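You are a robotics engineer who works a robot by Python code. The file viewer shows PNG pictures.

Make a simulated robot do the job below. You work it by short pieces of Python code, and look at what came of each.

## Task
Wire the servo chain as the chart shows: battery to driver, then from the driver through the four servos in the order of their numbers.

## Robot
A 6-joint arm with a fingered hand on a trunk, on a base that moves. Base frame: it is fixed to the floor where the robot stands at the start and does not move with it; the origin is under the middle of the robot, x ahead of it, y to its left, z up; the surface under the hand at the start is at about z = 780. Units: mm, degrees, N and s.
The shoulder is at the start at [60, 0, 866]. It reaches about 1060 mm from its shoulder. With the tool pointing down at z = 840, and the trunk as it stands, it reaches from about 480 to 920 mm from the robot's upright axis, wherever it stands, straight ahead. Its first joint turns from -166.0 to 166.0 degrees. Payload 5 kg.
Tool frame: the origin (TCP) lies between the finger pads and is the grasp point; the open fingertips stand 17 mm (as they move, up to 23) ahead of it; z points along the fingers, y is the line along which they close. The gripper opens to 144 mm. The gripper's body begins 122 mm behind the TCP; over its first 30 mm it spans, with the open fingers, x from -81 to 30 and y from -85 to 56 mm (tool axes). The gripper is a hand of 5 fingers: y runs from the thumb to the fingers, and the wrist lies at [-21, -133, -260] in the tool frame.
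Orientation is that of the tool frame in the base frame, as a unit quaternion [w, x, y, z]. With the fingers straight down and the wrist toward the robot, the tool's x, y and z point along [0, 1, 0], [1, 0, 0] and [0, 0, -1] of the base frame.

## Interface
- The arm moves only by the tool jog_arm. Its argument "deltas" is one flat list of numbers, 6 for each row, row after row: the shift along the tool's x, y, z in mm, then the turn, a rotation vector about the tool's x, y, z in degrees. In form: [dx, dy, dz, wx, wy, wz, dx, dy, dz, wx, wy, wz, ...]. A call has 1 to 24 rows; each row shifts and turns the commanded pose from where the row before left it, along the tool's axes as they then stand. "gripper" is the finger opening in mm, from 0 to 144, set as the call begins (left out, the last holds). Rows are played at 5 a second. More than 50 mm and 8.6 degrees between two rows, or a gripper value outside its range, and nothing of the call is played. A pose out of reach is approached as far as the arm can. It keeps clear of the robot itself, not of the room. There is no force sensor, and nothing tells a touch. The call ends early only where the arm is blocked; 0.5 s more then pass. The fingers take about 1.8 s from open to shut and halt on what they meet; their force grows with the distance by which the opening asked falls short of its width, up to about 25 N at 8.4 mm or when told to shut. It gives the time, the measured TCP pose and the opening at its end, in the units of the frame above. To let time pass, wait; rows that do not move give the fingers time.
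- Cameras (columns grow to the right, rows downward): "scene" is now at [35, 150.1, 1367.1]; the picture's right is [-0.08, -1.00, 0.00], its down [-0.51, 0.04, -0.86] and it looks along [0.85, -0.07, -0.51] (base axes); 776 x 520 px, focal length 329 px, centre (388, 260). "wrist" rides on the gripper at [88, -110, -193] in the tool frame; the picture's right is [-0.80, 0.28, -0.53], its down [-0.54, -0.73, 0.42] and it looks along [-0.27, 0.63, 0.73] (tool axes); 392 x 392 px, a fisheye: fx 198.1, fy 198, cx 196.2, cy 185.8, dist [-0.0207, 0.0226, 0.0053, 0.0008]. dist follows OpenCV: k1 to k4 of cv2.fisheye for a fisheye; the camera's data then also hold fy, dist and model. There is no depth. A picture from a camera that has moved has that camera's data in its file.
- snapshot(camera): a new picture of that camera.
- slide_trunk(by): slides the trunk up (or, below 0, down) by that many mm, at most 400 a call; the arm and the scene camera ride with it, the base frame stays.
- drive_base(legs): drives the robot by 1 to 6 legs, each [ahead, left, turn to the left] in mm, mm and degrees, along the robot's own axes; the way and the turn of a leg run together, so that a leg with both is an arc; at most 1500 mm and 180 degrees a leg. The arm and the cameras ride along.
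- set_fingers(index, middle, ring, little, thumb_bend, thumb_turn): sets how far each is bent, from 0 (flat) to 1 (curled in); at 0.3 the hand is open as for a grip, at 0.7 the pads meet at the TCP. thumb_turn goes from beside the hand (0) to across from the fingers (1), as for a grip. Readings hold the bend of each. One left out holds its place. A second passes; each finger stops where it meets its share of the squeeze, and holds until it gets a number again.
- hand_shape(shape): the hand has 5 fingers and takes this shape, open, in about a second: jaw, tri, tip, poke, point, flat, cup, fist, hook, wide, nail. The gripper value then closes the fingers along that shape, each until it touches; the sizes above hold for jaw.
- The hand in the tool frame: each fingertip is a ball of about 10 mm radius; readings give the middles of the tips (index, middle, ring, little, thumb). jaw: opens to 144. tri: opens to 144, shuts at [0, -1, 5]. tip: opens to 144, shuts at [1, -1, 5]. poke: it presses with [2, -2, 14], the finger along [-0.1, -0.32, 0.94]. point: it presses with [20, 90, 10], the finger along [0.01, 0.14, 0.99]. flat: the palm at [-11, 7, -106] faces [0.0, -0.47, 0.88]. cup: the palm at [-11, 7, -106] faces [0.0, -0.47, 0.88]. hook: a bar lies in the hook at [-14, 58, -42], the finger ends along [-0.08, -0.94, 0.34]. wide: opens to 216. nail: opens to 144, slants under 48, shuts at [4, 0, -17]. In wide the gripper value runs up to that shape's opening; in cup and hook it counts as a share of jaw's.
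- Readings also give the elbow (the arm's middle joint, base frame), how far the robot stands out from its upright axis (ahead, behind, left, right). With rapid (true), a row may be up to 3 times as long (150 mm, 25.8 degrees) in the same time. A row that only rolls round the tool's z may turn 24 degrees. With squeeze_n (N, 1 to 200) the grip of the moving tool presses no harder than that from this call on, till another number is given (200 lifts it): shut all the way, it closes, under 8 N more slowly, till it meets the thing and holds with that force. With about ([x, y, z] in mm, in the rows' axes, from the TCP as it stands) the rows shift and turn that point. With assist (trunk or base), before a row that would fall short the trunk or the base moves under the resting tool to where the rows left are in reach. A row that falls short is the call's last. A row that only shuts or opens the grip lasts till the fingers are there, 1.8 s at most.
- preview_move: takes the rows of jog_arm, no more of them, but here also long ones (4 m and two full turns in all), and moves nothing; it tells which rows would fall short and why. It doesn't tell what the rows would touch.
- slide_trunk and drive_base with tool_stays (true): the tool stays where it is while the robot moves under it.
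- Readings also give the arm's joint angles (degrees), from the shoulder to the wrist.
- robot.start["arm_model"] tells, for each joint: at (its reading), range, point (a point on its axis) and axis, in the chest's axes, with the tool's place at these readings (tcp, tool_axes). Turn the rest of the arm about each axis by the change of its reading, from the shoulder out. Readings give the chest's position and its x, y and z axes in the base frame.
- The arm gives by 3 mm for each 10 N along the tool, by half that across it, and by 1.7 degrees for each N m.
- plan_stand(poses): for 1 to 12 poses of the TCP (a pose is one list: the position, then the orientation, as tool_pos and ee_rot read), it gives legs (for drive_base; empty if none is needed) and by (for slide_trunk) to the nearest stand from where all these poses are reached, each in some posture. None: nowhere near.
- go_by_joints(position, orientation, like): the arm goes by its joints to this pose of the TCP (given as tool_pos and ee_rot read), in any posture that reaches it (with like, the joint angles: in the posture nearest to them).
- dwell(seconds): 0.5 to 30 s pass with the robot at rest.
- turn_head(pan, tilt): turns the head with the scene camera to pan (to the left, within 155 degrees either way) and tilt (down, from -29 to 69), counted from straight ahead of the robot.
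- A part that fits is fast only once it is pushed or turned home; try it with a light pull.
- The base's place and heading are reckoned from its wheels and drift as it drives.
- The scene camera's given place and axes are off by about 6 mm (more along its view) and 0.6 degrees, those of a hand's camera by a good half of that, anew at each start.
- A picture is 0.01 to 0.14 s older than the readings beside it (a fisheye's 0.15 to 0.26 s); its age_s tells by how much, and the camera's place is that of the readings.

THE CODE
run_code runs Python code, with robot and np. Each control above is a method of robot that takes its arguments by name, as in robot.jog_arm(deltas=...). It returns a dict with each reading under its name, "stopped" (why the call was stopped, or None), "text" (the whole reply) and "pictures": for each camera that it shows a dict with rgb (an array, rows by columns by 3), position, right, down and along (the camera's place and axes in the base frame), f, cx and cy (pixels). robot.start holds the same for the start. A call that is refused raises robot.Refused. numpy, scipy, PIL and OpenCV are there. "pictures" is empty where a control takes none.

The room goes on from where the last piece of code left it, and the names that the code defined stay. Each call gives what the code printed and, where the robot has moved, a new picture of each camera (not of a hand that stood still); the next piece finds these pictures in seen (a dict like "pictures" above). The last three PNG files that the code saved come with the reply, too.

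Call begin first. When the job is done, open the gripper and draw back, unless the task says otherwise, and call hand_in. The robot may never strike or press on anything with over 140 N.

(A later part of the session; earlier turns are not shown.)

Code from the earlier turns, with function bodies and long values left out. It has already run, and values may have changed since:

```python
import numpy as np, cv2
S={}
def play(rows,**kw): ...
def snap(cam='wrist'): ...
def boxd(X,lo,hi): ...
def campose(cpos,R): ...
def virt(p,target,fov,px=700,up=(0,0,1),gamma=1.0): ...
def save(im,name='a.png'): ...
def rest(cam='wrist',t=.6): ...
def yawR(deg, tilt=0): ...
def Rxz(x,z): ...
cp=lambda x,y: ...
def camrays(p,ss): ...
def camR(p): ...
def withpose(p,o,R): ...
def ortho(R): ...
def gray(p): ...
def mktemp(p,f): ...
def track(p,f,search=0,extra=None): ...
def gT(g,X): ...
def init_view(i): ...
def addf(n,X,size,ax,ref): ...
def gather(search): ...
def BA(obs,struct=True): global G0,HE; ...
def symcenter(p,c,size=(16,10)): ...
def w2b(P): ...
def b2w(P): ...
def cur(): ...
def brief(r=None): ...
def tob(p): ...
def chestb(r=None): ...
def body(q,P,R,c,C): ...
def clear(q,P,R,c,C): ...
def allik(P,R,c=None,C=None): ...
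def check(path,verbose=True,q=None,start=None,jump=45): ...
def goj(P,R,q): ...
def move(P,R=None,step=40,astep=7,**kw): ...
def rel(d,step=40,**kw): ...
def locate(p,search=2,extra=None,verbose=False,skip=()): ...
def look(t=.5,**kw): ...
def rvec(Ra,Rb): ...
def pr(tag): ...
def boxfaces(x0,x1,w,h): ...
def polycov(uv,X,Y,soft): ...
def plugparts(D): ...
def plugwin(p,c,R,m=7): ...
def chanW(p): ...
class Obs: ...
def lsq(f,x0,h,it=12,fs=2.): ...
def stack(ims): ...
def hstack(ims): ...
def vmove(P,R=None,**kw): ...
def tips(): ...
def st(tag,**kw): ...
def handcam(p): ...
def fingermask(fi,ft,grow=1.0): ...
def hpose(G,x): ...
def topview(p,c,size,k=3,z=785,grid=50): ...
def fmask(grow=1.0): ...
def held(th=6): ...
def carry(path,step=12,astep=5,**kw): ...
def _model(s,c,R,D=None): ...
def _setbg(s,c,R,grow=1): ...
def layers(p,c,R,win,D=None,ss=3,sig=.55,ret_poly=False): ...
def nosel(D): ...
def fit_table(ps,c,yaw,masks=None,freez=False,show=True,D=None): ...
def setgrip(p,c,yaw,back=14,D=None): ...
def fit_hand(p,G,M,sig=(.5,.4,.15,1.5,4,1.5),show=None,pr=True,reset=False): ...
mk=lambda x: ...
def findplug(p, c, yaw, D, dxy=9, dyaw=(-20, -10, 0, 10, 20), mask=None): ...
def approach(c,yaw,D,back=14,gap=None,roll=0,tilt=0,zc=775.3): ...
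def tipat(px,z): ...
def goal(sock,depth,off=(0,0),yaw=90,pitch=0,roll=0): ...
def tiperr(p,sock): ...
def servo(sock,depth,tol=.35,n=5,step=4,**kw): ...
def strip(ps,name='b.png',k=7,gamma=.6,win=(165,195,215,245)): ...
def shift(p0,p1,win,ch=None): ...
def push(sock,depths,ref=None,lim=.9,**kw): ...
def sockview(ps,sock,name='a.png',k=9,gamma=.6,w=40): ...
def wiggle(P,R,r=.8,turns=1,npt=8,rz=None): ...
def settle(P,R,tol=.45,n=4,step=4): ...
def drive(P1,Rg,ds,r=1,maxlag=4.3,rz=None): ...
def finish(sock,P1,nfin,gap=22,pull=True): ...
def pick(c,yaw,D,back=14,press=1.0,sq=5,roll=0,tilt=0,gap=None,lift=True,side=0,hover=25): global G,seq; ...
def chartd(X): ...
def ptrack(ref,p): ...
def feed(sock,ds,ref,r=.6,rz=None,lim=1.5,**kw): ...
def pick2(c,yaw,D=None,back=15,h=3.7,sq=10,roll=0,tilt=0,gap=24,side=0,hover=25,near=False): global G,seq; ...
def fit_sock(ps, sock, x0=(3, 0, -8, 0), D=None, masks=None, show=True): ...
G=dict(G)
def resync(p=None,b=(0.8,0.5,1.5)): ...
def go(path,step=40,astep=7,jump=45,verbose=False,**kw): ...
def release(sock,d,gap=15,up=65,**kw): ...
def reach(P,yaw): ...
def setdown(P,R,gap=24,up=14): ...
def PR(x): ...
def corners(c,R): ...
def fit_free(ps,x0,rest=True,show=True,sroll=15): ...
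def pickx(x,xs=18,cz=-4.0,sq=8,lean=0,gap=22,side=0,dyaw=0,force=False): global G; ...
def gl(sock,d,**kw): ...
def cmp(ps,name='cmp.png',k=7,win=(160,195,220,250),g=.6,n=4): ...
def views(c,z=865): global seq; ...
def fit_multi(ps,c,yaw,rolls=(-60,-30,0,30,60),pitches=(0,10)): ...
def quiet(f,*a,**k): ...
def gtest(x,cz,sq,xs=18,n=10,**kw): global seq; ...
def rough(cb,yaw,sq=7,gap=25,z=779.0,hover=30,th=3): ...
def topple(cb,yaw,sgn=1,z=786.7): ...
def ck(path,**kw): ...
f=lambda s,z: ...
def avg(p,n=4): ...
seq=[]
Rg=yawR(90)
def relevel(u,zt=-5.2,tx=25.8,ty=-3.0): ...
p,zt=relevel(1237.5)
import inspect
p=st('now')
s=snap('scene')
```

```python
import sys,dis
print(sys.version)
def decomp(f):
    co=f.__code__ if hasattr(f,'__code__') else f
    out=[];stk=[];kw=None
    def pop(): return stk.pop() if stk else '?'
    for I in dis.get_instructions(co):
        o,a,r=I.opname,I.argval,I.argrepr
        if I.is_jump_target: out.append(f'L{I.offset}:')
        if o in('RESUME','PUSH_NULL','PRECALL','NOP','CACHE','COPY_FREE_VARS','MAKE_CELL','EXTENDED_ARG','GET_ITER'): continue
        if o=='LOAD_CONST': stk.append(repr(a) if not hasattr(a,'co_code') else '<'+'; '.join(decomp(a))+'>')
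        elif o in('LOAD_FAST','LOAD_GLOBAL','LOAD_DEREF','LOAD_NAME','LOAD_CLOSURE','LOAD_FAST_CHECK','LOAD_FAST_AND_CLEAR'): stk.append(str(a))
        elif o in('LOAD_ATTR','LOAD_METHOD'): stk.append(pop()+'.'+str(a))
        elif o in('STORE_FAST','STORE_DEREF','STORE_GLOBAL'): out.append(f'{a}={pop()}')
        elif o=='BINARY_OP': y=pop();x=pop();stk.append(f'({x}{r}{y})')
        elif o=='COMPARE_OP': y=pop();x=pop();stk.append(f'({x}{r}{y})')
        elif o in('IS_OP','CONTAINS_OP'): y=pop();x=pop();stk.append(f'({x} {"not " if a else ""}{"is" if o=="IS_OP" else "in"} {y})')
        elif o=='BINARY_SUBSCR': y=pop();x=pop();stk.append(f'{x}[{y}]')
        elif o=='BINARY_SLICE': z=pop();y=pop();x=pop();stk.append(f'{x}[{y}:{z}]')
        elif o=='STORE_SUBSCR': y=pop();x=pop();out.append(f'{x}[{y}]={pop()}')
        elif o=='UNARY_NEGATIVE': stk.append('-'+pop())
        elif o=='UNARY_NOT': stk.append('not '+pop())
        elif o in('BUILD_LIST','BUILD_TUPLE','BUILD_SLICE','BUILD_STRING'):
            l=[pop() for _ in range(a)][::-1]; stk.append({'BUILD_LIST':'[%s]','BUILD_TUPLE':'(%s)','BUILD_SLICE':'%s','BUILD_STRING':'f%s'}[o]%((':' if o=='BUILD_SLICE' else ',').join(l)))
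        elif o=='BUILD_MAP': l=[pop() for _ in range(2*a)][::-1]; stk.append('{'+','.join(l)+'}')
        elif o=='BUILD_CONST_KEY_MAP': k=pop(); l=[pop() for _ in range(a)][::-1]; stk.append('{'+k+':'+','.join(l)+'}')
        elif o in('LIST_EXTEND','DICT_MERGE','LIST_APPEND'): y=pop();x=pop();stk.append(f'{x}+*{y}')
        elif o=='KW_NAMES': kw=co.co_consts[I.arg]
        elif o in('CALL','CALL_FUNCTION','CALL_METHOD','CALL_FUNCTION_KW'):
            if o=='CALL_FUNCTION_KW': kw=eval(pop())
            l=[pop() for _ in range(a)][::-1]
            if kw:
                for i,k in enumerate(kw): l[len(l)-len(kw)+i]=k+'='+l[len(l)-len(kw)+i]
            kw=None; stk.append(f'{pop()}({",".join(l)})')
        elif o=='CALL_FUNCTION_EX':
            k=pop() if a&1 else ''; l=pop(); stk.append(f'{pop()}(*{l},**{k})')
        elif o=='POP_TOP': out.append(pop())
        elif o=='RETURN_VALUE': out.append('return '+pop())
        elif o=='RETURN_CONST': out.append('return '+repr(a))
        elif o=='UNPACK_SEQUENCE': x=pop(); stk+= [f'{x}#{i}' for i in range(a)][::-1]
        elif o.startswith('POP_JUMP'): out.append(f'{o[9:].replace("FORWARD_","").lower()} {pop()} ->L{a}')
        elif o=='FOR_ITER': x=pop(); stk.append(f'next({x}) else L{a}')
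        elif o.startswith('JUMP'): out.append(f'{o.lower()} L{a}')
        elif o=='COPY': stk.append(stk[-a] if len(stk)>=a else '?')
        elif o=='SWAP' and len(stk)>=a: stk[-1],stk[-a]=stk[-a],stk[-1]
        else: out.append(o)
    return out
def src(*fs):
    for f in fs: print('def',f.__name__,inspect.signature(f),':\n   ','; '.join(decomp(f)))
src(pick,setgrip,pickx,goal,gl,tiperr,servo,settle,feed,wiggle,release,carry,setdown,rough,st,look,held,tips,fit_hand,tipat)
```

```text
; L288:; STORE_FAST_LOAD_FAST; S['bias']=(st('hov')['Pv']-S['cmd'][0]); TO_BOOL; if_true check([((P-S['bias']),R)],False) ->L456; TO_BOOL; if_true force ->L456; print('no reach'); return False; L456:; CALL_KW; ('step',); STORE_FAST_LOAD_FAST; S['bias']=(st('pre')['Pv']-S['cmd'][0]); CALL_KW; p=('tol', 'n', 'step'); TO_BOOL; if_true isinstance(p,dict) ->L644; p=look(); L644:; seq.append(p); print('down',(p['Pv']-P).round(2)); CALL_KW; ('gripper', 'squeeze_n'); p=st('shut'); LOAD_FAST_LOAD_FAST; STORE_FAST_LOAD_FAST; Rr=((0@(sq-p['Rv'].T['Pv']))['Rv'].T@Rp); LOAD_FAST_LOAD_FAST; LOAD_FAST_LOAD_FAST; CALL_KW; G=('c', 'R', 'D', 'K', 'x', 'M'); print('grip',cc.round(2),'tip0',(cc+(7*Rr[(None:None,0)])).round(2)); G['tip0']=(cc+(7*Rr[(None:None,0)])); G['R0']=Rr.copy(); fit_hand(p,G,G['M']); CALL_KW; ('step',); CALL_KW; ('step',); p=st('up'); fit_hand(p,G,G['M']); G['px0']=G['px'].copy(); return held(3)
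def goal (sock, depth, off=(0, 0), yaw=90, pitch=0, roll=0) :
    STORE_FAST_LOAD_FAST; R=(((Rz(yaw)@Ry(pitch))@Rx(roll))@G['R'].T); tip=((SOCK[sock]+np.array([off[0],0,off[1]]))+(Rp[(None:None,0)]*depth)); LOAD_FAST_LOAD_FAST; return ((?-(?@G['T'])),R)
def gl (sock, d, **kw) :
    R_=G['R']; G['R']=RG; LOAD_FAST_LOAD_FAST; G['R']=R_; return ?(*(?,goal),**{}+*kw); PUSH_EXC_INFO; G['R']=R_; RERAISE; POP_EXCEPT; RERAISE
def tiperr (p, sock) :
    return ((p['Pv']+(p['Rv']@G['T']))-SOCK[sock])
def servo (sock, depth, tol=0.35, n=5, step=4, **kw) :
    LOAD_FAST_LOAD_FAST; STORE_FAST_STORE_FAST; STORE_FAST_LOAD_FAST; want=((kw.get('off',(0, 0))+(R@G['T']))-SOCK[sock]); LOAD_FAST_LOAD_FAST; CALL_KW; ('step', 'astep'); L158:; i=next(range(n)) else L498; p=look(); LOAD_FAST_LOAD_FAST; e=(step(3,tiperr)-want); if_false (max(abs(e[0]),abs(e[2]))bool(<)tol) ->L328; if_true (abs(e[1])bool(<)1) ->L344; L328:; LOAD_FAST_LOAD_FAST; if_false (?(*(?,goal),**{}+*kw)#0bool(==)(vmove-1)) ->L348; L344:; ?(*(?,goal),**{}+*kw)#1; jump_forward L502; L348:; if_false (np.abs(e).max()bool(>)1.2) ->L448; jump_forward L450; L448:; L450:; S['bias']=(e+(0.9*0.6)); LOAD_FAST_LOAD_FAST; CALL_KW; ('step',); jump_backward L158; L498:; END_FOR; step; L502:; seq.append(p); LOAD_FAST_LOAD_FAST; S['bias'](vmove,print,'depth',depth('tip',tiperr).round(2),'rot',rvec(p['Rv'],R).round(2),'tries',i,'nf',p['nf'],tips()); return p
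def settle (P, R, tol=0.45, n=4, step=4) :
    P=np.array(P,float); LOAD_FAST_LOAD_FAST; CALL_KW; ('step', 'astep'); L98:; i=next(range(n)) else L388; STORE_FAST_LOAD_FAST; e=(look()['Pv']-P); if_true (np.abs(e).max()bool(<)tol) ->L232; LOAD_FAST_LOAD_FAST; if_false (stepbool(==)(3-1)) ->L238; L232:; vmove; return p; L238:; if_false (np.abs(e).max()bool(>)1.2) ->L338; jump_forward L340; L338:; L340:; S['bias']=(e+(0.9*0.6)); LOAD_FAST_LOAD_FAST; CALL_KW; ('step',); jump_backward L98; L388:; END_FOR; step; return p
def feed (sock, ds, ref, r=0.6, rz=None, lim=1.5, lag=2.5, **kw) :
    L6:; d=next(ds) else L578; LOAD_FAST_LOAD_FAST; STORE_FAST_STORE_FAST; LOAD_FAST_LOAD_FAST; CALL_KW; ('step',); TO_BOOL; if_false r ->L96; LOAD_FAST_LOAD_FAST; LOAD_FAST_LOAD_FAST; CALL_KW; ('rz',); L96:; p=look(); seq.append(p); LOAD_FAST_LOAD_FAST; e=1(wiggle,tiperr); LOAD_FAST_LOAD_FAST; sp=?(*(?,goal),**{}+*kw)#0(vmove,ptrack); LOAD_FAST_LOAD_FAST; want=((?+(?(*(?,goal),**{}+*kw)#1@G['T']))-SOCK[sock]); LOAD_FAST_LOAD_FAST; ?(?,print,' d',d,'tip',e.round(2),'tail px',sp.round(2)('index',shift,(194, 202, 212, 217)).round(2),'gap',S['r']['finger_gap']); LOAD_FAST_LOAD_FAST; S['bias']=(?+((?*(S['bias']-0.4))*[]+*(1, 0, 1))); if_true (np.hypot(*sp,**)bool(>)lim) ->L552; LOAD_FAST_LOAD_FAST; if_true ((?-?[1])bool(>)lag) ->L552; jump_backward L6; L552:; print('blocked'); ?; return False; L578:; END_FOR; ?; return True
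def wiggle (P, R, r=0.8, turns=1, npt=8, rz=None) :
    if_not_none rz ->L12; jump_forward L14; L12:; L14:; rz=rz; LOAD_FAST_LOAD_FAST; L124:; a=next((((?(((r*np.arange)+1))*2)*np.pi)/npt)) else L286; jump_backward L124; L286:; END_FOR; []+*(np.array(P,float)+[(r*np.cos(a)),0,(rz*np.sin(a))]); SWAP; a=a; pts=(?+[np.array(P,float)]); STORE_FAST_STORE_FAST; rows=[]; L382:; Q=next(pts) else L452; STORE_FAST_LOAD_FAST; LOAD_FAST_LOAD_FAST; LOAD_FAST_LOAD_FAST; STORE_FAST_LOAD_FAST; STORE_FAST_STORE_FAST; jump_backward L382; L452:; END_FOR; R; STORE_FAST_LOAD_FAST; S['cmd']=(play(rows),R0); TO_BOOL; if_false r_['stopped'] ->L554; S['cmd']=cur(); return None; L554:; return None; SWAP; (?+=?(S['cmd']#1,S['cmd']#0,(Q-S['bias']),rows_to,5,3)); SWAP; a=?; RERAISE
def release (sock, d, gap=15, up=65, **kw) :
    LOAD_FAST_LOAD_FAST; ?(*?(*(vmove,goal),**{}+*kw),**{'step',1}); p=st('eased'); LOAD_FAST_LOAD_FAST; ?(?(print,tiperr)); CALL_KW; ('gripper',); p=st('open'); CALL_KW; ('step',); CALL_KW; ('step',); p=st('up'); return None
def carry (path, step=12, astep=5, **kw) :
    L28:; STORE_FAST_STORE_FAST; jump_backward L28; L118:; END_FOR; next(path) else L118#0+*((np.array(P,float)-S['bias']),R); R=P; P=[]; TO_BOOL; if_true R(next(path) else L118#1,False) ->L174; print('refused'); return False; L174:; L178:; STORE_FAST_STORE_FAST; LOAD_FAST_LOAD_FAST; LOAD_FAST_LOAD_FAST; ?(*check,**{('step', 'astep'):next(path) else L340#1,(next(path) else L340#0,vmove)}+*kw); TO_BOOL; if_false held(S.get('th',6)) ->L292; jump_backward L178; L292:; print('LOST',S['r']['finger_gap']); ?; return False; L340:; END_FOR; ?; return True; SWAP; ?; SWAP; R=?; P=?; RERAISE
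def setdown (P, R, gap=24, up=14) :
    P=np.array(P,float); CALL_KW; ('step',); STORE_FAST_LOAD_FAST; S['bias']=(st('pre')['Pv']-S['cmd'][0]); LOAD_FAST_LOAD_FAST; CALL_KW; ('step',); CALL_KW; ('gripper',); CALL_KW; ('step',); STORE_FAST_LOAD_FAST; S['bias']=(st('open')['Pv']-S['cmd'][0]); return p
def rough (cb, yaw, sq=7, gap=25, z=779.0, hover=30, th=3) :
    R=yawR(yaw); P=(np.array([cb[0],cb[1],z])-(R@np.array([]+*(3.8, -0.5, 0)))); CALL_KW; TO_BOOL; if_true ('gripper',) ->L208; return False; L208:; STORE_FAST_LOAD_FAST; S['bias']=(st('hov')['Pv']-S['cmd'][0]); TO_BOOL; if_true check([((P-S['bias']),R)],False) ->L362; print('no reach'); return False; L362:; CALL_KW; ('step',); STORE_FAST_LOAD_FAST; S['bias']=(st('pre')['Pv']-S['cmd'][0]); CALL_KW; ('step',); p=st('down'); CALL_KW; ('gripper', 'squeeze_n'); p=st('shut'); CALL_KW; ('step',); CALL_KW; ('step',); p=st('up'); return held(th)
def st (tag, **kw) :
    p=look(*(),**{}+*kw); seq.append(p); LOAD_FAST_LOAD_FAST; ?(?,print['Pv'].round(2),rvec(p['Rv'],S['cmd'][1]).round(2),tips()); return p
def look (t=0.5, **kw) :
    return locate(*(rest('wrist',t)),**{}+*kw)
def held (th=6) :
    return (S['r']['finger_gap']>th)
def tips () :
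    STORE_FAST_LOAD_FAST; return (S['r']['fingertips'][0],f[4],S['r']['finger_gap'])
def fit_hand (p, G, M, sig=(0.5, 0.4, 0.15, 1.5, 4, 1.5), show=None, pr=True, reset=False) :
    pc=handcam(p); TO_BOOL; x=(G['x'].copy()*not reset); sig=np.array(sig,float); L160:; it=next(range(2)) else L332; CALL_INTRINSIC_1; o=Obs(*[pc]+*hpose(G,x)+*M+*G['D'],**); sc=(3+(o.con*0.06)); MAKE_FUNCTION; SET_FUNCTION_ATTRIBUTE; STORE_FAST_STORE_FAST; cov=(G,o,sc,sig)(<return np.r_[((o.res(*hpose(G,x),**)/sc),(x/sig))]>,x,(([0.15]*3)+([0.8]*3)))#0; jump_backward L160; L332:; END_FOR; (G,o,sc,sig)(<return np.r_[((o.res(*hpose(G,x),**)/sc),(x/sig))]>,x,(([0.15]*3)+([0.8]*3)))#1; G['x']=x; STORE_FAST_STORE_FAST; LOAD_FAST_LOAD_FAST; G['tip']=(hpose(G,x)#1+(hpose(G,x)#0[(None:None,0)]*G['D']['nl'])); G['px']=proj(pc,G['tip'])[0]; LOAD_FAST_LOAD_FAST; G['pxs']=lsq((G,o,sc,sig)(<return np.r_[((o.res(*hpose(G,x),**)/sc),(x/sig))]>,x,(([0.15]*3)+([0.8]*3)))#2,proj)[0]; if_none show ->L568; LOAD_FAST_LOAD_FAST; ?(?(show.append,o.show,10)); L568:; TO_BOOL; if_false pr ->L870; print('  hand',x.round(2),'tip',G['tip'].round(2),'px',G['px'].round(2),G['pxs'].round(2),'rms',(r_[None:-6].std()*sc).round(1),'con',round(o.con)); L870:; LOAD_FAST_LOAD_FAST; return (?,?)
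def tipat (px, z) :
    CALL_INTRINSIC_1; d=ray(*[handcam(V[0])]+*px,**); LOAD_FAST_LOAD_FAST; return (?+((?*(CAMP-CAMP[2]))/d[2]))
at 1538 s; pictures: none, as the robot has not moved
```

```python
def decomp(f):
    co=f.__code__ if hasattr(f,'__code__') else f
    out=[];stk=[];kw=None
    def pop(): return stk.pop() if stk else '?'
    for I in dis.get_instructions(co):
        o,a,r=I.opname,I.argval,I.argrepr
        if I.is_jump_target: out.append(f'L{I.offset}:'+(('<'+stk[-1]+'>') if stk and len(stk[-1])<30 else ''))
        if o in('RESUME','PUSH_NULL','PRECALL','NOP','CACHE','COPY_FREE_VARS','MAKE_CELL','EXTENDED_ARG','GET_ITER','TO_BOOL','CALL_INTRINSIC_1','MAKE_FUNCTION','END_FOR'): continue
        if o=='LOAD_CONST': stk.append(repr(a) if not hasattr(a,'co_code') else '<'+'; '.join(decomp(a))+'>')
        elif o in('LOAD_FAST','LOAD_GLOBAL','LOAD_DEREF','LOAD_NAME','LOAD_CLOSURE','LOAD_FAST_CHECK','LOAD_FAST_AND_CLEAR'): stk.append(str(a))
        elif o=='LOAD_FAST_LOAD_FAST': stk+=list(a)
        elif o=='STORE_FAST_LOAD_FAST': out.append(f'{a[0]}={pop()}'); stk.append(a[1])
        elif o=='STORE_FAST_STORE_FAST': out.append(f'{a[0]}={pop()}'); out.append(f'{a[1]}={pop()}')
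        elif o=='SET_FUNCTION_ATTRIBUTE': y=pop();pop();stk.append(y)
        elif o in('LOAD_ATTR','LOAD_METHOD'): stk.append(pop()+'.'+str(a))
        elif o in('STORE_FAST','STORE_DEREF','STORE_GLOBAL'): out.append(f'{a}={pop()}')
        elif o=='BINARY_OP': y=pop();x=pop();stk.append(f'({x}{r}{y})')
        elif o=='COMPARE_OP': y=pop();x=pop();stk.append(f'({x}{a}{y})')
        elif o in('IS_OP','CONTAINS_OP'): y=pop();x=pop();stk.append(f'({x} {"not " if a else ""}{"is" if o=="IS_OP" else "in"} {y})')
        elif o=='BINARY_SUBSCR': y=pop();x=pop();stk.append(f'{x}[{y}]')
        elif o=='BINARY_SLICE': z=pop();y=pop();x=pop();stk.append(f'{x}[{y}:{z}]')
        elif o=='STORE_SUBSCR': y=pop();x=pop();out.append(f'{x}[{y}]={pop()}')
        elif o=='UNARY_NEGATIVE': stk.append('-'+pop())
        elif o=='UNARY_NOT': stk.append('not '+pop())
        elif o in('BUILD_LIST','BUILD_TUPLE','BUILD_SLICE','BUILD_STRING'):
            l=[pop() for _ in range(a)][::-1]; stk.append({'BUILD_LIST':'[%s]','BUILD_TUPLE':'(%s)','BUILD_SLICE':'%s','BUILD_STRING':'f%s'}[o]%((':' if o=='BUILD_SLICE' else ',').join(l)))
        elif o=='BUILD_MAP': l=[pop() for _ in range(2*a)][::-1]; stk.append('{'+','.join(l)+'}')
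        elif o=='BUILD_CONST_KEY_MAP': k=pop(); l=[pop() for _ in range(a)][::-1]; stk.append('{'+k+':'+','.join(l)+'}')
        elif o in('LIST_EXTEND','DICT_MERGE','LIST_APPEND'): y=pop();x=pop();stk.append(f'{x}+*{y}'.replace('[]+*','').replace('{}+*',''))
        elif o in('CALL','CALL_KW'):
            kw=eval(pop()) if o=='CALL_KW' else None
            l=[pop() for _ in range(a)][::-1]
            if kw:
                for i,k in enumerate(kw): l[len(l)-len(kw)+i]=k+'='+l[len(l)-len(kw)+i]
            stk.append(f'{pop()}({",".join(l)})')
        elif o=='CALL_FUNCTION_EX':
            k=pop() if a&1 else ''; l=pop(); stk.append(f'{pop()}(*{l},**{k})')
        elif o=='POP_TOP': out.append(pop())
        elif o=='RETURN_VALUE': out.append('return '+pop())
        elif o=='RETURN_CONST': out.append('return '+repr(a))
        elif o=='UNPACK_SEQUENCE': x=pop(); out.append('_='+x); stk+= [f'_{i}' for i in range(a)][::-1]
        elif o.startswith('POP_JUMP'): out.append(f'{o[9:].lower()} {pop()} ->L{a}')
        elif o=='FOR_ITER': x=pop(); stk.append(f'next({x}) else L{a}')
        elif o.startswith('JUMP'): out.append(f'goto L{a}')
        elif o=='COPY': stk.append(stk[-a] if len(stk)>=a else '?')
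        elif o=='SWAP' and len(stk)>=a: stk[-1],stk[-a]=stk[-a],stk[-1]
        else: out.append(o)
    return [x for x in out if x!='?']
src(pick,setgrip,pickx,ptrack,shift,locate,rest,hpose,setdown,release)
```

```text
def pick (c, yaw, D, back=14, press=1.0, sq=5, roll=0, tilt=0, gap=None, lift=True, side=0, hover=25) :
    if_true gap ->L44; gap; L44:<(D['W']+11)>; gap=(D['W']+11); app=<_=approach(c,yaw,D,back,roll=roll,tilt=tilt); tg=_0; R=_1; return ((tg+(R[(None:None,1)]*side)),R)>; _=app(c,yaw); tg=_0; R=_1; if_true check([((tg+[0,0,hover]),R),(tg,R)],False) ->L144; return None; L144:; vmove((tg+[0,0,hover]),R,step=15,gripper=gap,squeeze_n=200); p=look(); S['bias']=(p['Pv']-S['cmd'][0]); vmove((tg+(0, 0, 11)),R,step=6); p=st('pre'); S['bias']=(p['Pv']-S['cmd'][0]); _=fit_table([p],c,yaw,[fmask(2)],D=D,show=SH); c=_0; yaw=_1; _=app(c,yaw); tg=_0; R=_1; vmove((tg+(0, 0, 3)),R,step=4); vmove((tg-[0,0,press]),R,step=2); p=st('down'); _=fit_table([p],c,yaw,[fmask(2)],D=D,show=False); c=_0; yaw=_1; play([([0]*6)],gripper=0,squeeze_n=sq); p=st('shut'); _=fit_table([p],c,yaw,[fmask(1.5)],D=D,show=SH); c=_0; yaw=_1; G=setgrip(p,c,yaw,back,D); G['p0']=p; G['M']=fmask(1.8); print('grip',G['c'].round(2),'yaw in hand',round(np.degrees(np.arctan2(G['R'][(1, 0)],G['R'][(0, 0)])),1)); fit_hand(p,G,G['M']); G['px0']=G['px'].copy(); if_false lift ->L1308; L1104:<(4, 14)>; dz=next((4, 14)) else L1304; rel((0,0,dz),step=6); p=st('up'); if_true held(S['th']) ->L1230; print('LOST'); return False; L1230:; if_false (dz==14) ->L1292; goto L1294; L1292:<SH>; L1294:<None>; p(G,G['M'],SH,show=None); goto L1104; L1304:<fit_hand>; fit_hand; L1308:; return True
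def setgrip (p, c, yaw, back=14, D=None) :
    if_true D ->L136; D; L136:<DIM>; G=dict(c=(p['Rv'].T@(c-p['Pv'])),R=(p['Rv'].T@Rz(yaw)),D=DIM); if_false ('red' not in G['D']) ->L216; goto L218; L216:<4>; L218:<2>; G['K']=(G['R']+(np.array@-back([0,4,2]))); G['x']=np.zeros(6); return G
def pickx (x, xs=18, cz=-4.0, sq=8, lean=0, gap=22, side=0, dyaw=0, force=False) :
    _=PR(x); c=_0; Rp=_1; R=yawR((x[3]+dyaw),(-x[4]-lean)); P=(c-(R@np.array([xs,(-0.8+side),cz]))); tips_z=<RETURN_GENERATOR; L12:<.0>; a=next(.0) else L92; YIELD_VALUE; (P+(R@np.array([a,0,-3.8])))[2]; goto L12; L92:; return None; RERAISE>((-6, 14)()); print(('blade low corner z %.1f'%tips_z)); if_true go([(((P+(0, 0, 35))-S['bias']),R)],gripper=gap) ->L288; return False; L288:<min>; p=st('hov'); S['bias']=(p['Pv']-S['cmd'][0]); if_true check([((P-S['bias']),R)],False) ->L456; if_true force ->L456; print('no reach'); return False; L456:<min>; vmove((P+(0, 0, 6)),step=6); p=st('pre'); S['bias']=(p['Pv']-S['cmd'][0]); p=settle(P,R,tol=0.45,n=5,step=2); if_true isinstance(p,dict) ->L644; p=look(); L644:<min>; seq.append(p); print('down',(p['Pv']-P).round(2)); play([([0]*6)],gripper=0,squeeze_n=sq); p=st('shut'); cc=(p['Rv'].T@(c-p['Pv'])); Rr=(p['Rv'].T@Rp); G=dict(c=cc,R=Rr,D=DIM,K=(cc-(Rr[(None:None,0)]*(xs-4))),x=np.zeros(6),M=fmask()); print('grip',cc.round(2),'tip0',(cc+(7*Rr[(None:None,0)])).round(2)); G['tip0']=(cc+(7*Rr[(None:None,0)])); G['R0']=Rr.copy(); fit_hand(p,G,G['M']); rel((0, 0, 4),step=2); rel((0, 0, 10),step=4); p=st('up'); fit_hand(p,G,G['M']); G['px0']=G['px'].copy(); return held(3)
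def ptrack (ref, p) :
    return shift(ref,p,(194, 218, 203, 228))
def shift (p0, p1, win, ch=None) :
    _=win; x0=_0; y0=_1; x1=_2; y1=_3; if_true ch ->L34; ch; L34:<<return np.log((gray(p)+15))>>; f=<return np.log((gray(p)+15))>; a=gaussian_filter(f(p0),0.7); b=gaussian_filter(f(p1),0.7).astype(np.float32); _=np.gradient(a); gy=_0; gx=_1; _=np.mgrid[(y0:y1,x0:x1)]; Y=_0; X=_1; sl=np.s_[(y0:y1,x0:x1)]; A_=np.stack([a[sl].ravel(),np.ones(X.size),gx[sl].ravel(),gy[sl].ravel(),(X-X.mean()).ravel(),(Y-Y.mean()).ravel()],1); d=np.zeros(2); L702:<range(15)>; i=next(range(15)) else L1114; y=cv2.remap(b,(X+d[0]).astype(np.float32),(Y+d[1]).astype(np.float32),cv2.INTER_CUBIC).ravel(); co=np.linalg.lstsq(A_,y,rcond=None)[0]; d=(d+=np.clip((-co[2:4]/max(co[0],0.3)),-0.5,0.5)); goto L702; L1114:; return d
def locate (p, search=2, extra=None, verbose=False, skip=()) :
    o0=p['position']; R0=camR(p); q=p; ident=withpose(p,(0, 0, 0),np.eye(3)); ob=[]; L146:<range(2)>; it=next(range(2)) else L1000; ob=[]; L198:<F.items()>; _=next(F.items()) else L440; n=_0; f=_1; if_true (n in skip) ->L306; if_false (np.linalg.norm((q['position']-f['X']))>450) ->L310; L306:; goto L198; L310:; if_false (it==0) ->L338; goto L340; L338:<search>; L340:<0>; t=q(f,search,0,extra); if_true t ->L370; goto L198; L370:<track>; if_true (t['cc']>0.9) ->L392; goto L198; L392:<track>; ob.append((n,f['X'],t)); goto L198; L440:<track>; track; if_true ob ->L464; goto L1004; L464:; L508:<ob>; o=next(ob) else L526; goto L508; L526:<o[1]>; o[1]; o=np.array; X=?(o); L588:<ob>; o=next(ob) else L612; goto L588; L612:<o[2]['uv']>; o[2]['uv']; o=np.array; UV=?(o); L674:<ob>; o=next(ob) else L698; goto L674; L698:<o[2]['L']>; o[2]['L']; o=np.array; L=?(o); f=<R=(R0@Rot.from_rotvec(np.radians(x[3:None])).as_matrix()); e=(proj(ident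,(((X-o0)-x[None:3])@R))-UV); return np.r_[(np.einsum('nij,nj->ni',L,e).ravel(),(x[None:3]/0.7),(x[3:None]/0.06))]>; o=least_squares(f,np.zeros(6),loss='soft_l1',f_scale=2); q=withpose(p,(o0+o.x[None:3]),(R0@Rot.from_rotvec(np.radians(o.x[3:None])).as_matrix())); goto L146; L1000:; L1004:; q=dict(q); q['Rv']=(camR(q)@CAMR.T); q['Pv']=(q['position']-(q['Rv']@CAMP)); q['nf']=len(ob); if_false verbose ->L1422; if_false ob ->L1422; L1210:<ob>; o_=next(ob) else L1228; goto L1210; L1228:<o_[0]>; o_[0]; o_=print; ?(o_,o.x.round(2),np.abs(o.fun[None:-6]).max().round(1)); L1422:; return q; SWAP; SWAP; o=?; RERAISE; SWAP; SWAP; o=?; RERAISE; SWAP; SWAP; o=?; RERAISE; SWAP; SWAP; o_=?; RERAISE
def rest (cam='wrist', t=0.6) :
    upd(robot.dwell(seconds=t)); return snap(cam)
def hpose (G, x) :
    dR=Rot.from_rotvec(np.radians((G['R']@x[3:None]))).as_matrix(); return (((G['K']+(dR@(G['c']-G['K'])))+(G['R']@x[None:3])),(dR@G['R']))
def setdown (P, R, gap=24, up=14) :
    P=np.array(P,float); vmove((P+(0, 0, 8)),R,step=6); p=st('pre'); S['bias']=(p['Pv']-S['cmd'][0]); vmove(P,R,step=2); play([([0]*6)],gripper=gap); rel([0,0,up],step=4); p=st('open'); S['bias']=(p['Pv']-S['cmd'][0]); return p
def release (sock, d, gap=15, up=65, **kw) :
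    vmove(*goal(*(sock,d),**kw),**{'step',1}); p=st('eased'); print(tiperr(p,sock)); play([([0]*6)],gripper=gap); p=st('open'); rel((0, 0, 20),step=5); rel([0,0,(up-20)],step=15); p=st('up'); return None
at 1538 s; pictures: none, as the robot has not moved
```

```python
seq=[]
path=[((1275,533,832),yawR(78)),((1305,527,808),yawR(66)),((1310,524,789),yawR(64))]
print(ck([(np.array(P)-S['bias'],R) for P,R in path]))
for P,R in path:
    vmove(P,R,step=10,astep=4)
    print(tips())
p=st('low'); S['bias']=p['Pv']-S['cmd'][0]
cmp([p],'a.png',k=9)
save(topview(p,(1300,540),(200,140),k=5,z=785,grid=20),'b.png')
```

```text
(True, ['[1275.  532.  833.] q [ -1.  35. 103. -62.  70. 112.] err 0.0 jump 6', '  [1305.  526.  809.] q [  3.  40.  99. -60.  75. 116.] err 0.0 jump 5', '  [1310.  523.  790.] q [  3.  42.  98. -59.  74. 118.] err 0.0 jump 2', "  {'table': (37, 'knuckles'), 'board': (11, 'palm'), 'wall': (180, 'cam'), 'rwall': (182, 'knuckles'), 'chart': (24, 'palm')} True"])
([4.5, 12.3, -15.3], [2.5, -14.9, -18.0], 4.4)
([4.5, 12.3, -15.3], [2.5, -14.9, -18.0], 4.4)
([4.5, 12.3, -15.3], [2.5, -14.9, -18.0], 4.4)
low [1308.47  523.5   788.71] [ 0.26 -0.02  0.24] ([4.5, 12.3, -15.3], [2.5, -14.9, -18.0], 4.4)
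at 1542 s; pictures: scene, wrist, a.png, b.png
```

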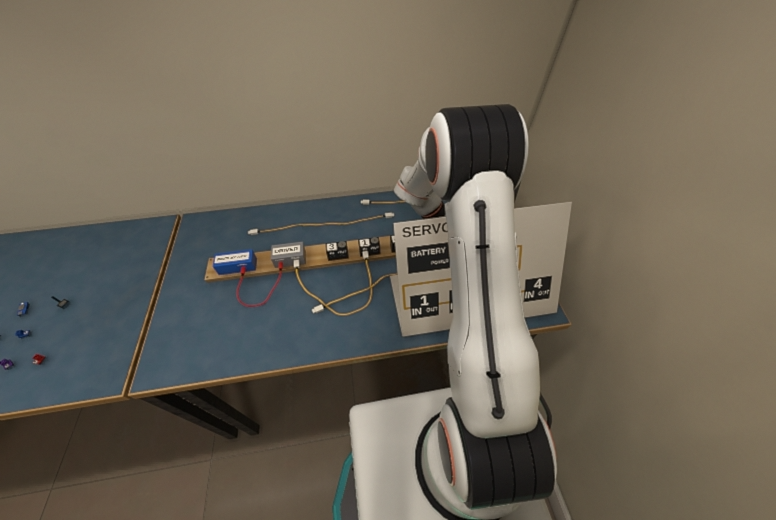

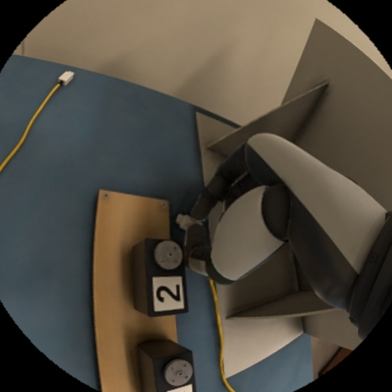

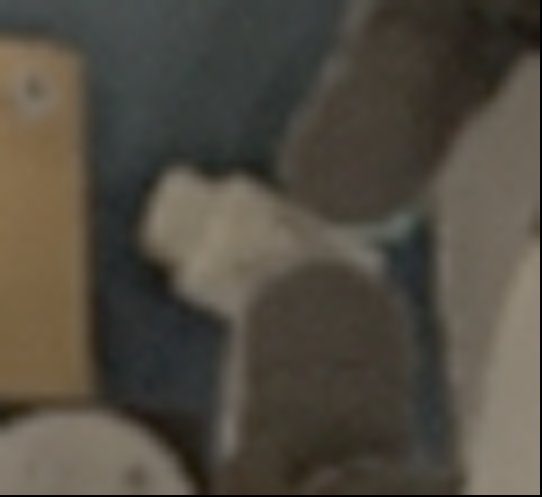

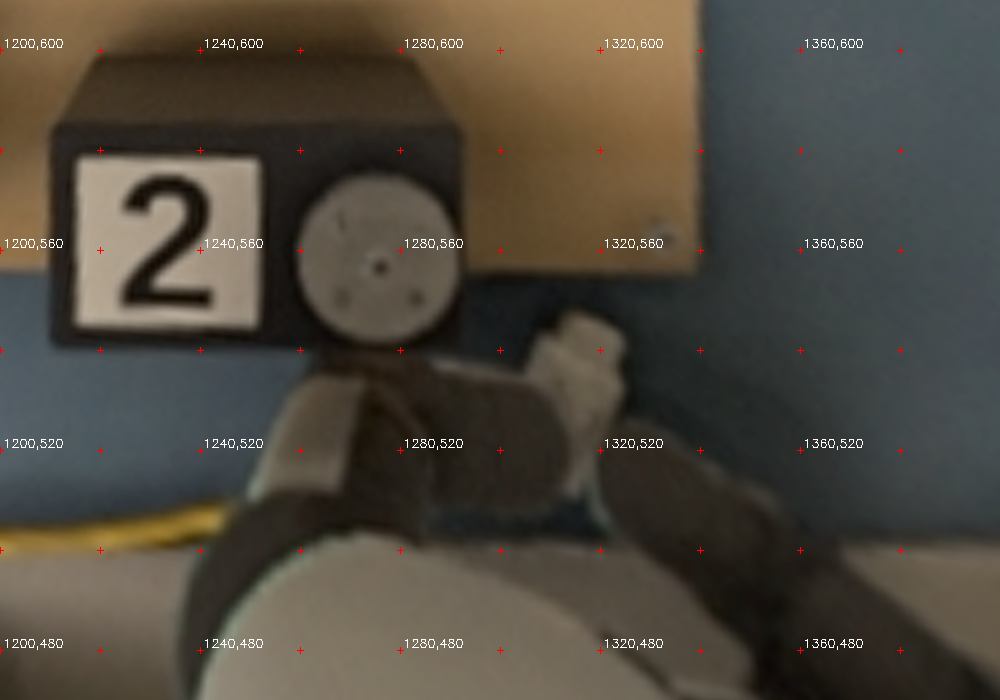

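```python
R=yawR(64)
vmove((1310,524,783),R,step=2); p1=st('783')
vmove((1310,524,779.5),R,step=2); p2=st('779')
play([[0]*6],gripper=16); p3=st('open16')
play([[0]*6],gripper=22); p4=st('open22')
cmp([p1,p2,p3,p4],'a.png',k=7,n=2)
save(topview(p4,(1310,535),(100,80),k=9,z=785,grid=20),'b.png')
```

```text
783 [1309.83  524.31  782.39] [0.23 0.07 0.28] ([4.5, 12.3, -15.3], [2.5, -14.9, -18.0], 4.4)
779 [1310.29  525.72  782.45] [ 0.31 -0.08  0.16] ([4.5, 12.3, -15.3], [2.3, -14.9, -18.0], 4.5)
open16 [1310.18  524.38  779.26] [ 0.22 -0.05  0.18] ([3.7, 19.4, -14.4], [3.2, -18.6, -17.9], 16.1)
open22 [1310.16  524.34  779.28] [ 0.21 -0.05  0.18] ([3.7, 20.8, -16.0], [3.2, -22.9, -18.4], 21.3)
at 1548 s; pictures: scene, wrist, a.png, b.png
```

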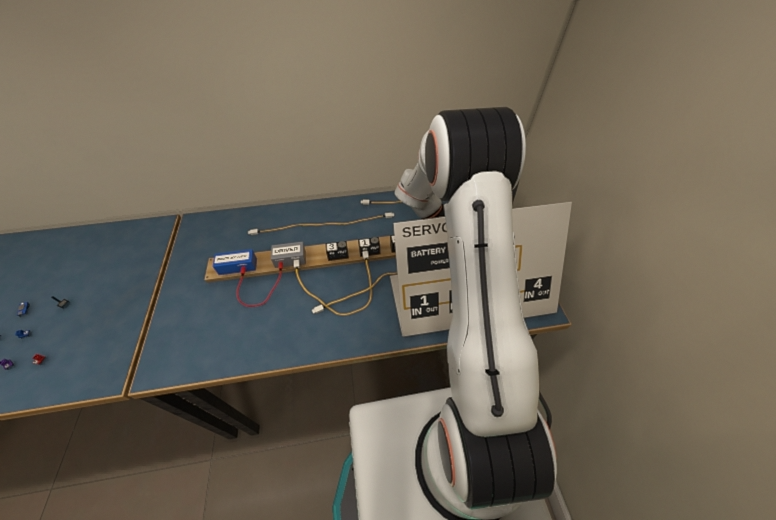

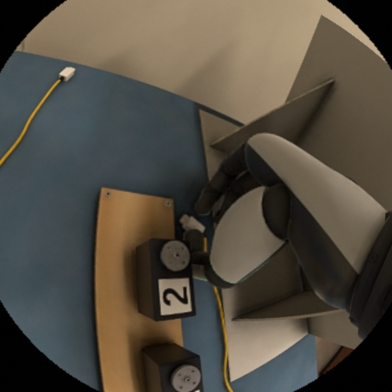

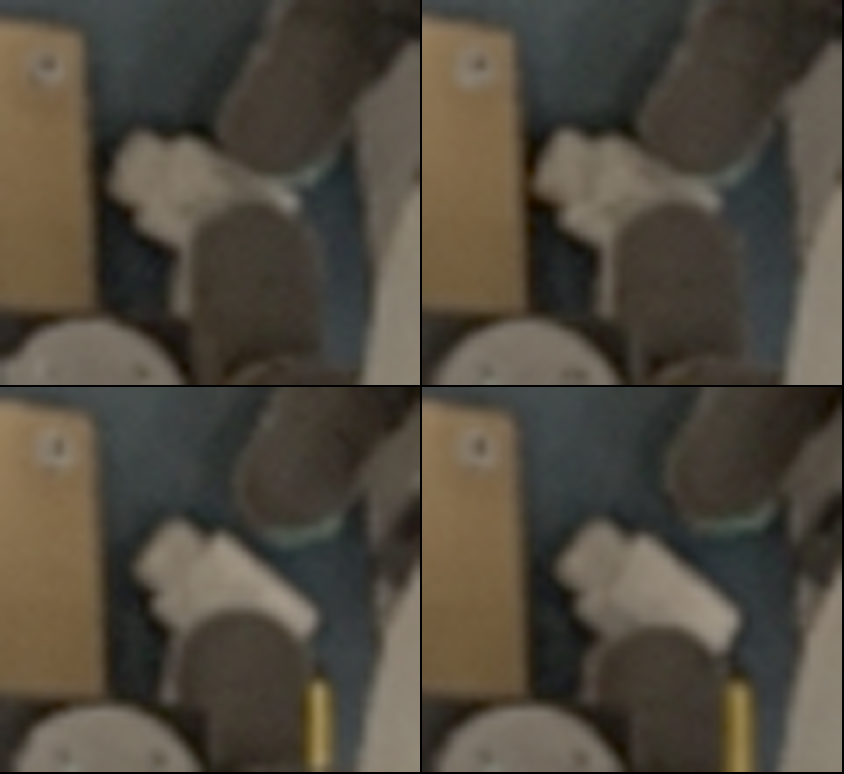

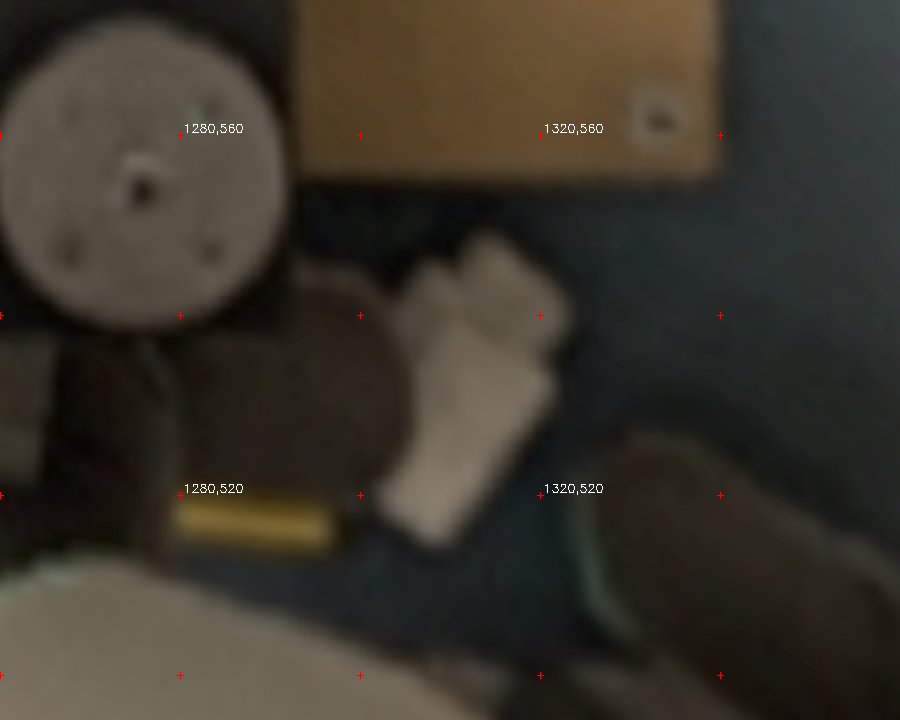

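```python
play([[0]*6],gripper=28)
rel((0,0,10),step=3); p5=st('up10')
rel((0,0,25),step=8); p6=st('up35')
print(go([(np.array((1345,545,850))-S['bias'],yawR(85))],step=15))
p7=st('v2')
save(hstack([topview(q,(1305,530),(80,70),k=6,z=785,grid=20) for q in (p5,p6,p7)]),'b.png')
```

```text
up10 [1310.53  524.82  788.81] [ 0.21 -0.07  0.15] ([4.5, 23.3, -15.8], [3.0, -25.3, -17.8], 25.7)
up35 [1311.28  523.73  814.07] [ 0.29 -0.05  0.16] ([4.5, 23.3, -15.8], [3.0, -25.3, -17.8], 25.7)
True
v2 [1346.05  544.99  851.74] [0.26 0.31 0.15] ([4.5, 23.3, -15.8], [3.0, -25.3, -17.8], 25.7)
at 1553 s; pictures: scene, wrist, b.png
```

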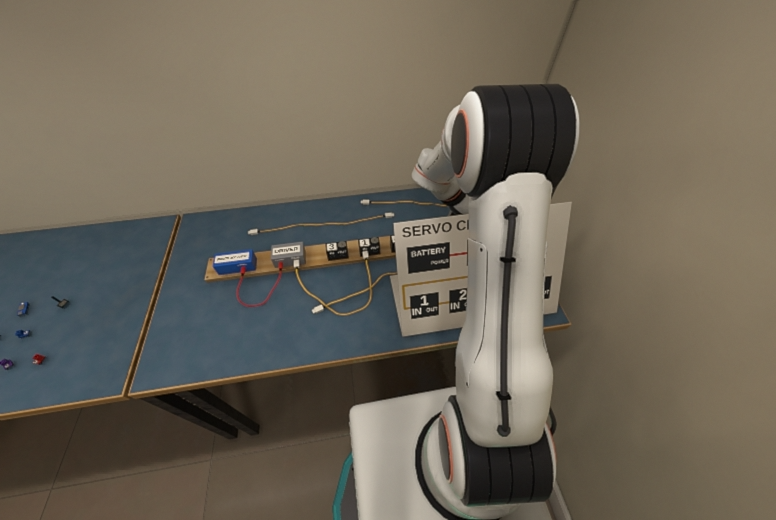

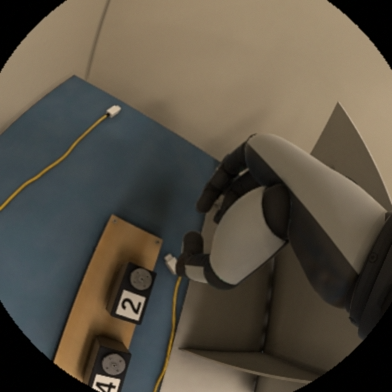

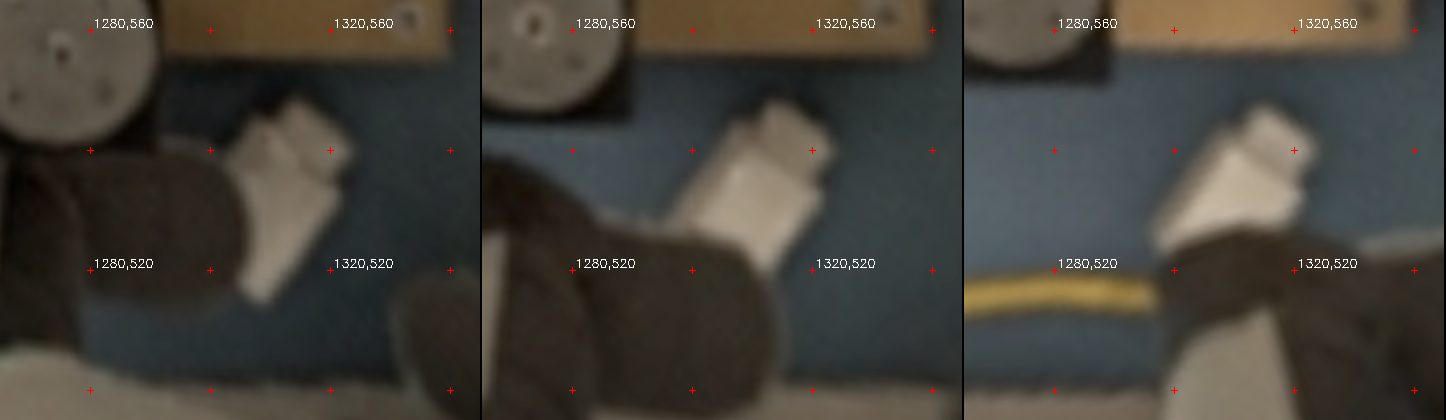

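```python
print(go([(np.array((1330,530,860))-S['bias'],yawR(55))],step=15))
p8=st('v3')
x=fit_free([p6,p7,p8],(1311.5,536.5,783.1,55,0,0),sroll=60)
print(x)
save(topview(p8,(1290,530),(160,80),k=6,z=785,grid=20),'b.png')
```

```text
True
v3 [1329.46  530.    860.13] [0.14 0.46 0.17] ([4.5, 23.3, -15.8], [3.0, -25.3, -17.8], 25.7)
free [1314.95  538.65  784.75   56.09   -3.93   -1.32] zmin 779.09
[1314.95049098  538.6513749   784.7500129    56.08966141   -3.92567753
   -1.31907479]
at 1555 s; pictures: scene, wrist, f.png, b.png
```

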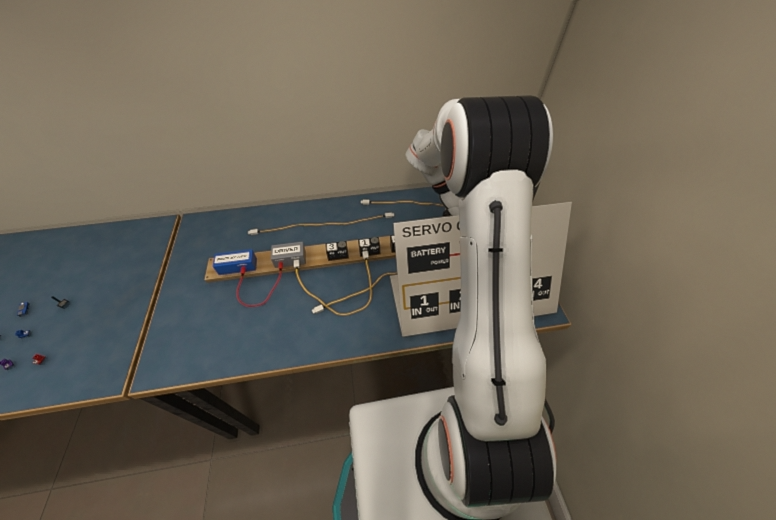

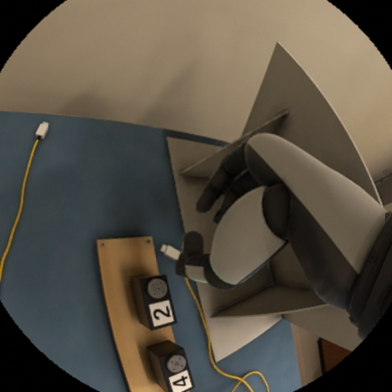

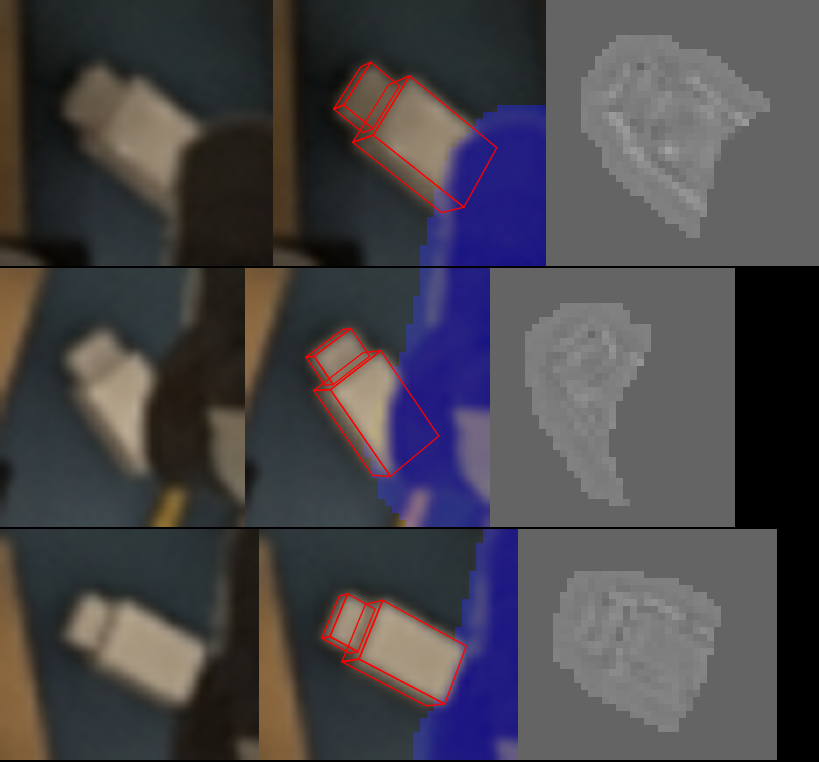

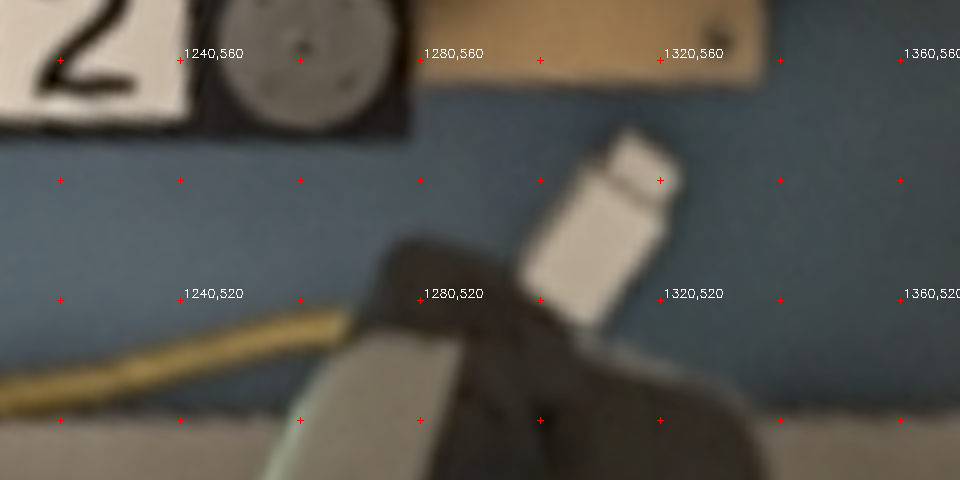

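```python
src(body,approach,fingermask,chartd)
print(S['r']['fingertips'], S['r'].keys())
save(cv2.resize(p4['rgb'][180:310,130:280],None,fx=6,fy=6,interpolation=cv2.INTER_CUBIC),'a.png')
save(cv2.resize(p8['rgb'][180:310,130:280],None,fx=6,fy=6,interpolation=cv2.INTER_CUBIC),'b.png')
```

```text
def body (q, P, R, c, C) :
    _=fk(q,True); _0; _=_1; pts=_2; L52:<pts>; x=next(pts) else L74; goto L52; L74:<(c+(C@x))>; (c+(C@x)); pts=x; x=?; sp=[]; seg=<L50:<np.linspace(0,1,n)>; t=next(np.linspace(0,1,n)) else L114; sp.append(((a+((b-a)*t)),r,nm)); goto L50; L114:; return None>; seg(pts[1],pts[3],75,5,'upper'); seg(pts[3],pts[4],65,3,'fore'); seg(pts[4],pts[5],52,5,'fore'); seg(pts[5],pts[6],50,3,'wrist'); T=<return (P+(R@np.array(v,float)))>; seg(pts[6],T((-21, -75, -184)),45,4,'flange'); seg(T((-21, -70, -170)),T((-25, 0, -95)),55,3,'palm'); sp.append((T((-28, 25, -80)),52,'knuckles')); sp.append((T(CAMP),28,'cam')); sp.append((T(((CAMP+np.array((-21, -100, -215)))/2)),22,'cam')); return sp; SWAP; SWAP; x=?; RERAISE
def approach (c, yaw, D, back=14, gap=None, roll=0, tilt=0, zc=775.3) :
    R=(yawR(yaw,tilt)@Rx(roll)); pin=(c+(Rz(yaw)@np.array([-back,0,0]))); pin[2]=ZT; tg=(pin-(R@np.array([PIN[0],PIN[1],(zc-ZT)]))); return (tg,R)
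def fingermask (fi, ft, grow=1.0) :
    pc=handcam(V[0]); m=np.zeros((1568, 1568),np.uint8); fi=np.array(fi,float); ft=np.array(ft,float); seg=<L50:<np.linspace(0,1,12)>; t=next(np.linspace(0,1,12)) else L406; X=(a+((b-a)*t)); uv=proj(pc,X)[0]; r=((((r0+((r1-r0)*t))/np.linalg.norm((X-CAMP)))*198)+grow); cv2.circle(m,(int(((uv[0]*4)*16)),int(((uv[1]*4)*16))),int(((r*4)*16)),1,-1,cv2.LINE_8,4); goto L50; L406:; return None>; seg(fi,(fi+(2, 16, -19)),9,10); seg((fi+(2, 16, -19)),(fi+(6, 30, -56)),10,11); seg(ft,(ft+(0, -17, -29)),10.3,14); seg((ft+(0, -17, -29)),(ft+(0, -33, -80)),14,17); return (m.reshape(392,4,392,4).mean((1, 3))>0.4)
def chartd (X) :
    pd=<poly=np.array(poly,np.float32); L120:<X>; x=next(X) else L250; goto L120; L250:; max(0,-cv2.pointPolygonTest(poly,(float(x[1]),float(x[2])),True)); x=np.array; d2=?(x); return np.hypot(d2,np.maximum(np.maximum((u0-X[(None:None,0)]),(X[(None:None,0)]-u1)),0)); SWAP; SWAP; x=?; RERAISE>; prop=[[295,780],[425,1000],[435,998],[480,780]]; return np.minimum.reduce([pd([[285,780],[446,1050],[455,1046],[300,780]],1103,1555),pd([[290,779],[290,784],[496,784],[496,779]],1103,1555),pd(prop,1150,1205),pd(prop,1440,1470)])
[[4.5, 23.3, -15.8], [-12.1, -5.6, -66.5], [-36.3, -10.0, -79.0], [-51.5, -12.3, -87.6], [3.0, -25.3, -17.8]] dict_keys(['stopped', 'text', 't', 'tool_pos', 'ee_rot', 'finger_gap', 'shape', 'bend', 'fingertips', 'joint angles', 'elbow', 'trunk travel left (down, up)', 'robot x, y, heading', 'stands out', 'chest position', 'chest axes', 'head pan, tilt', 'pictures'])
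at 1555 s; pictures: a.png, b.png
```

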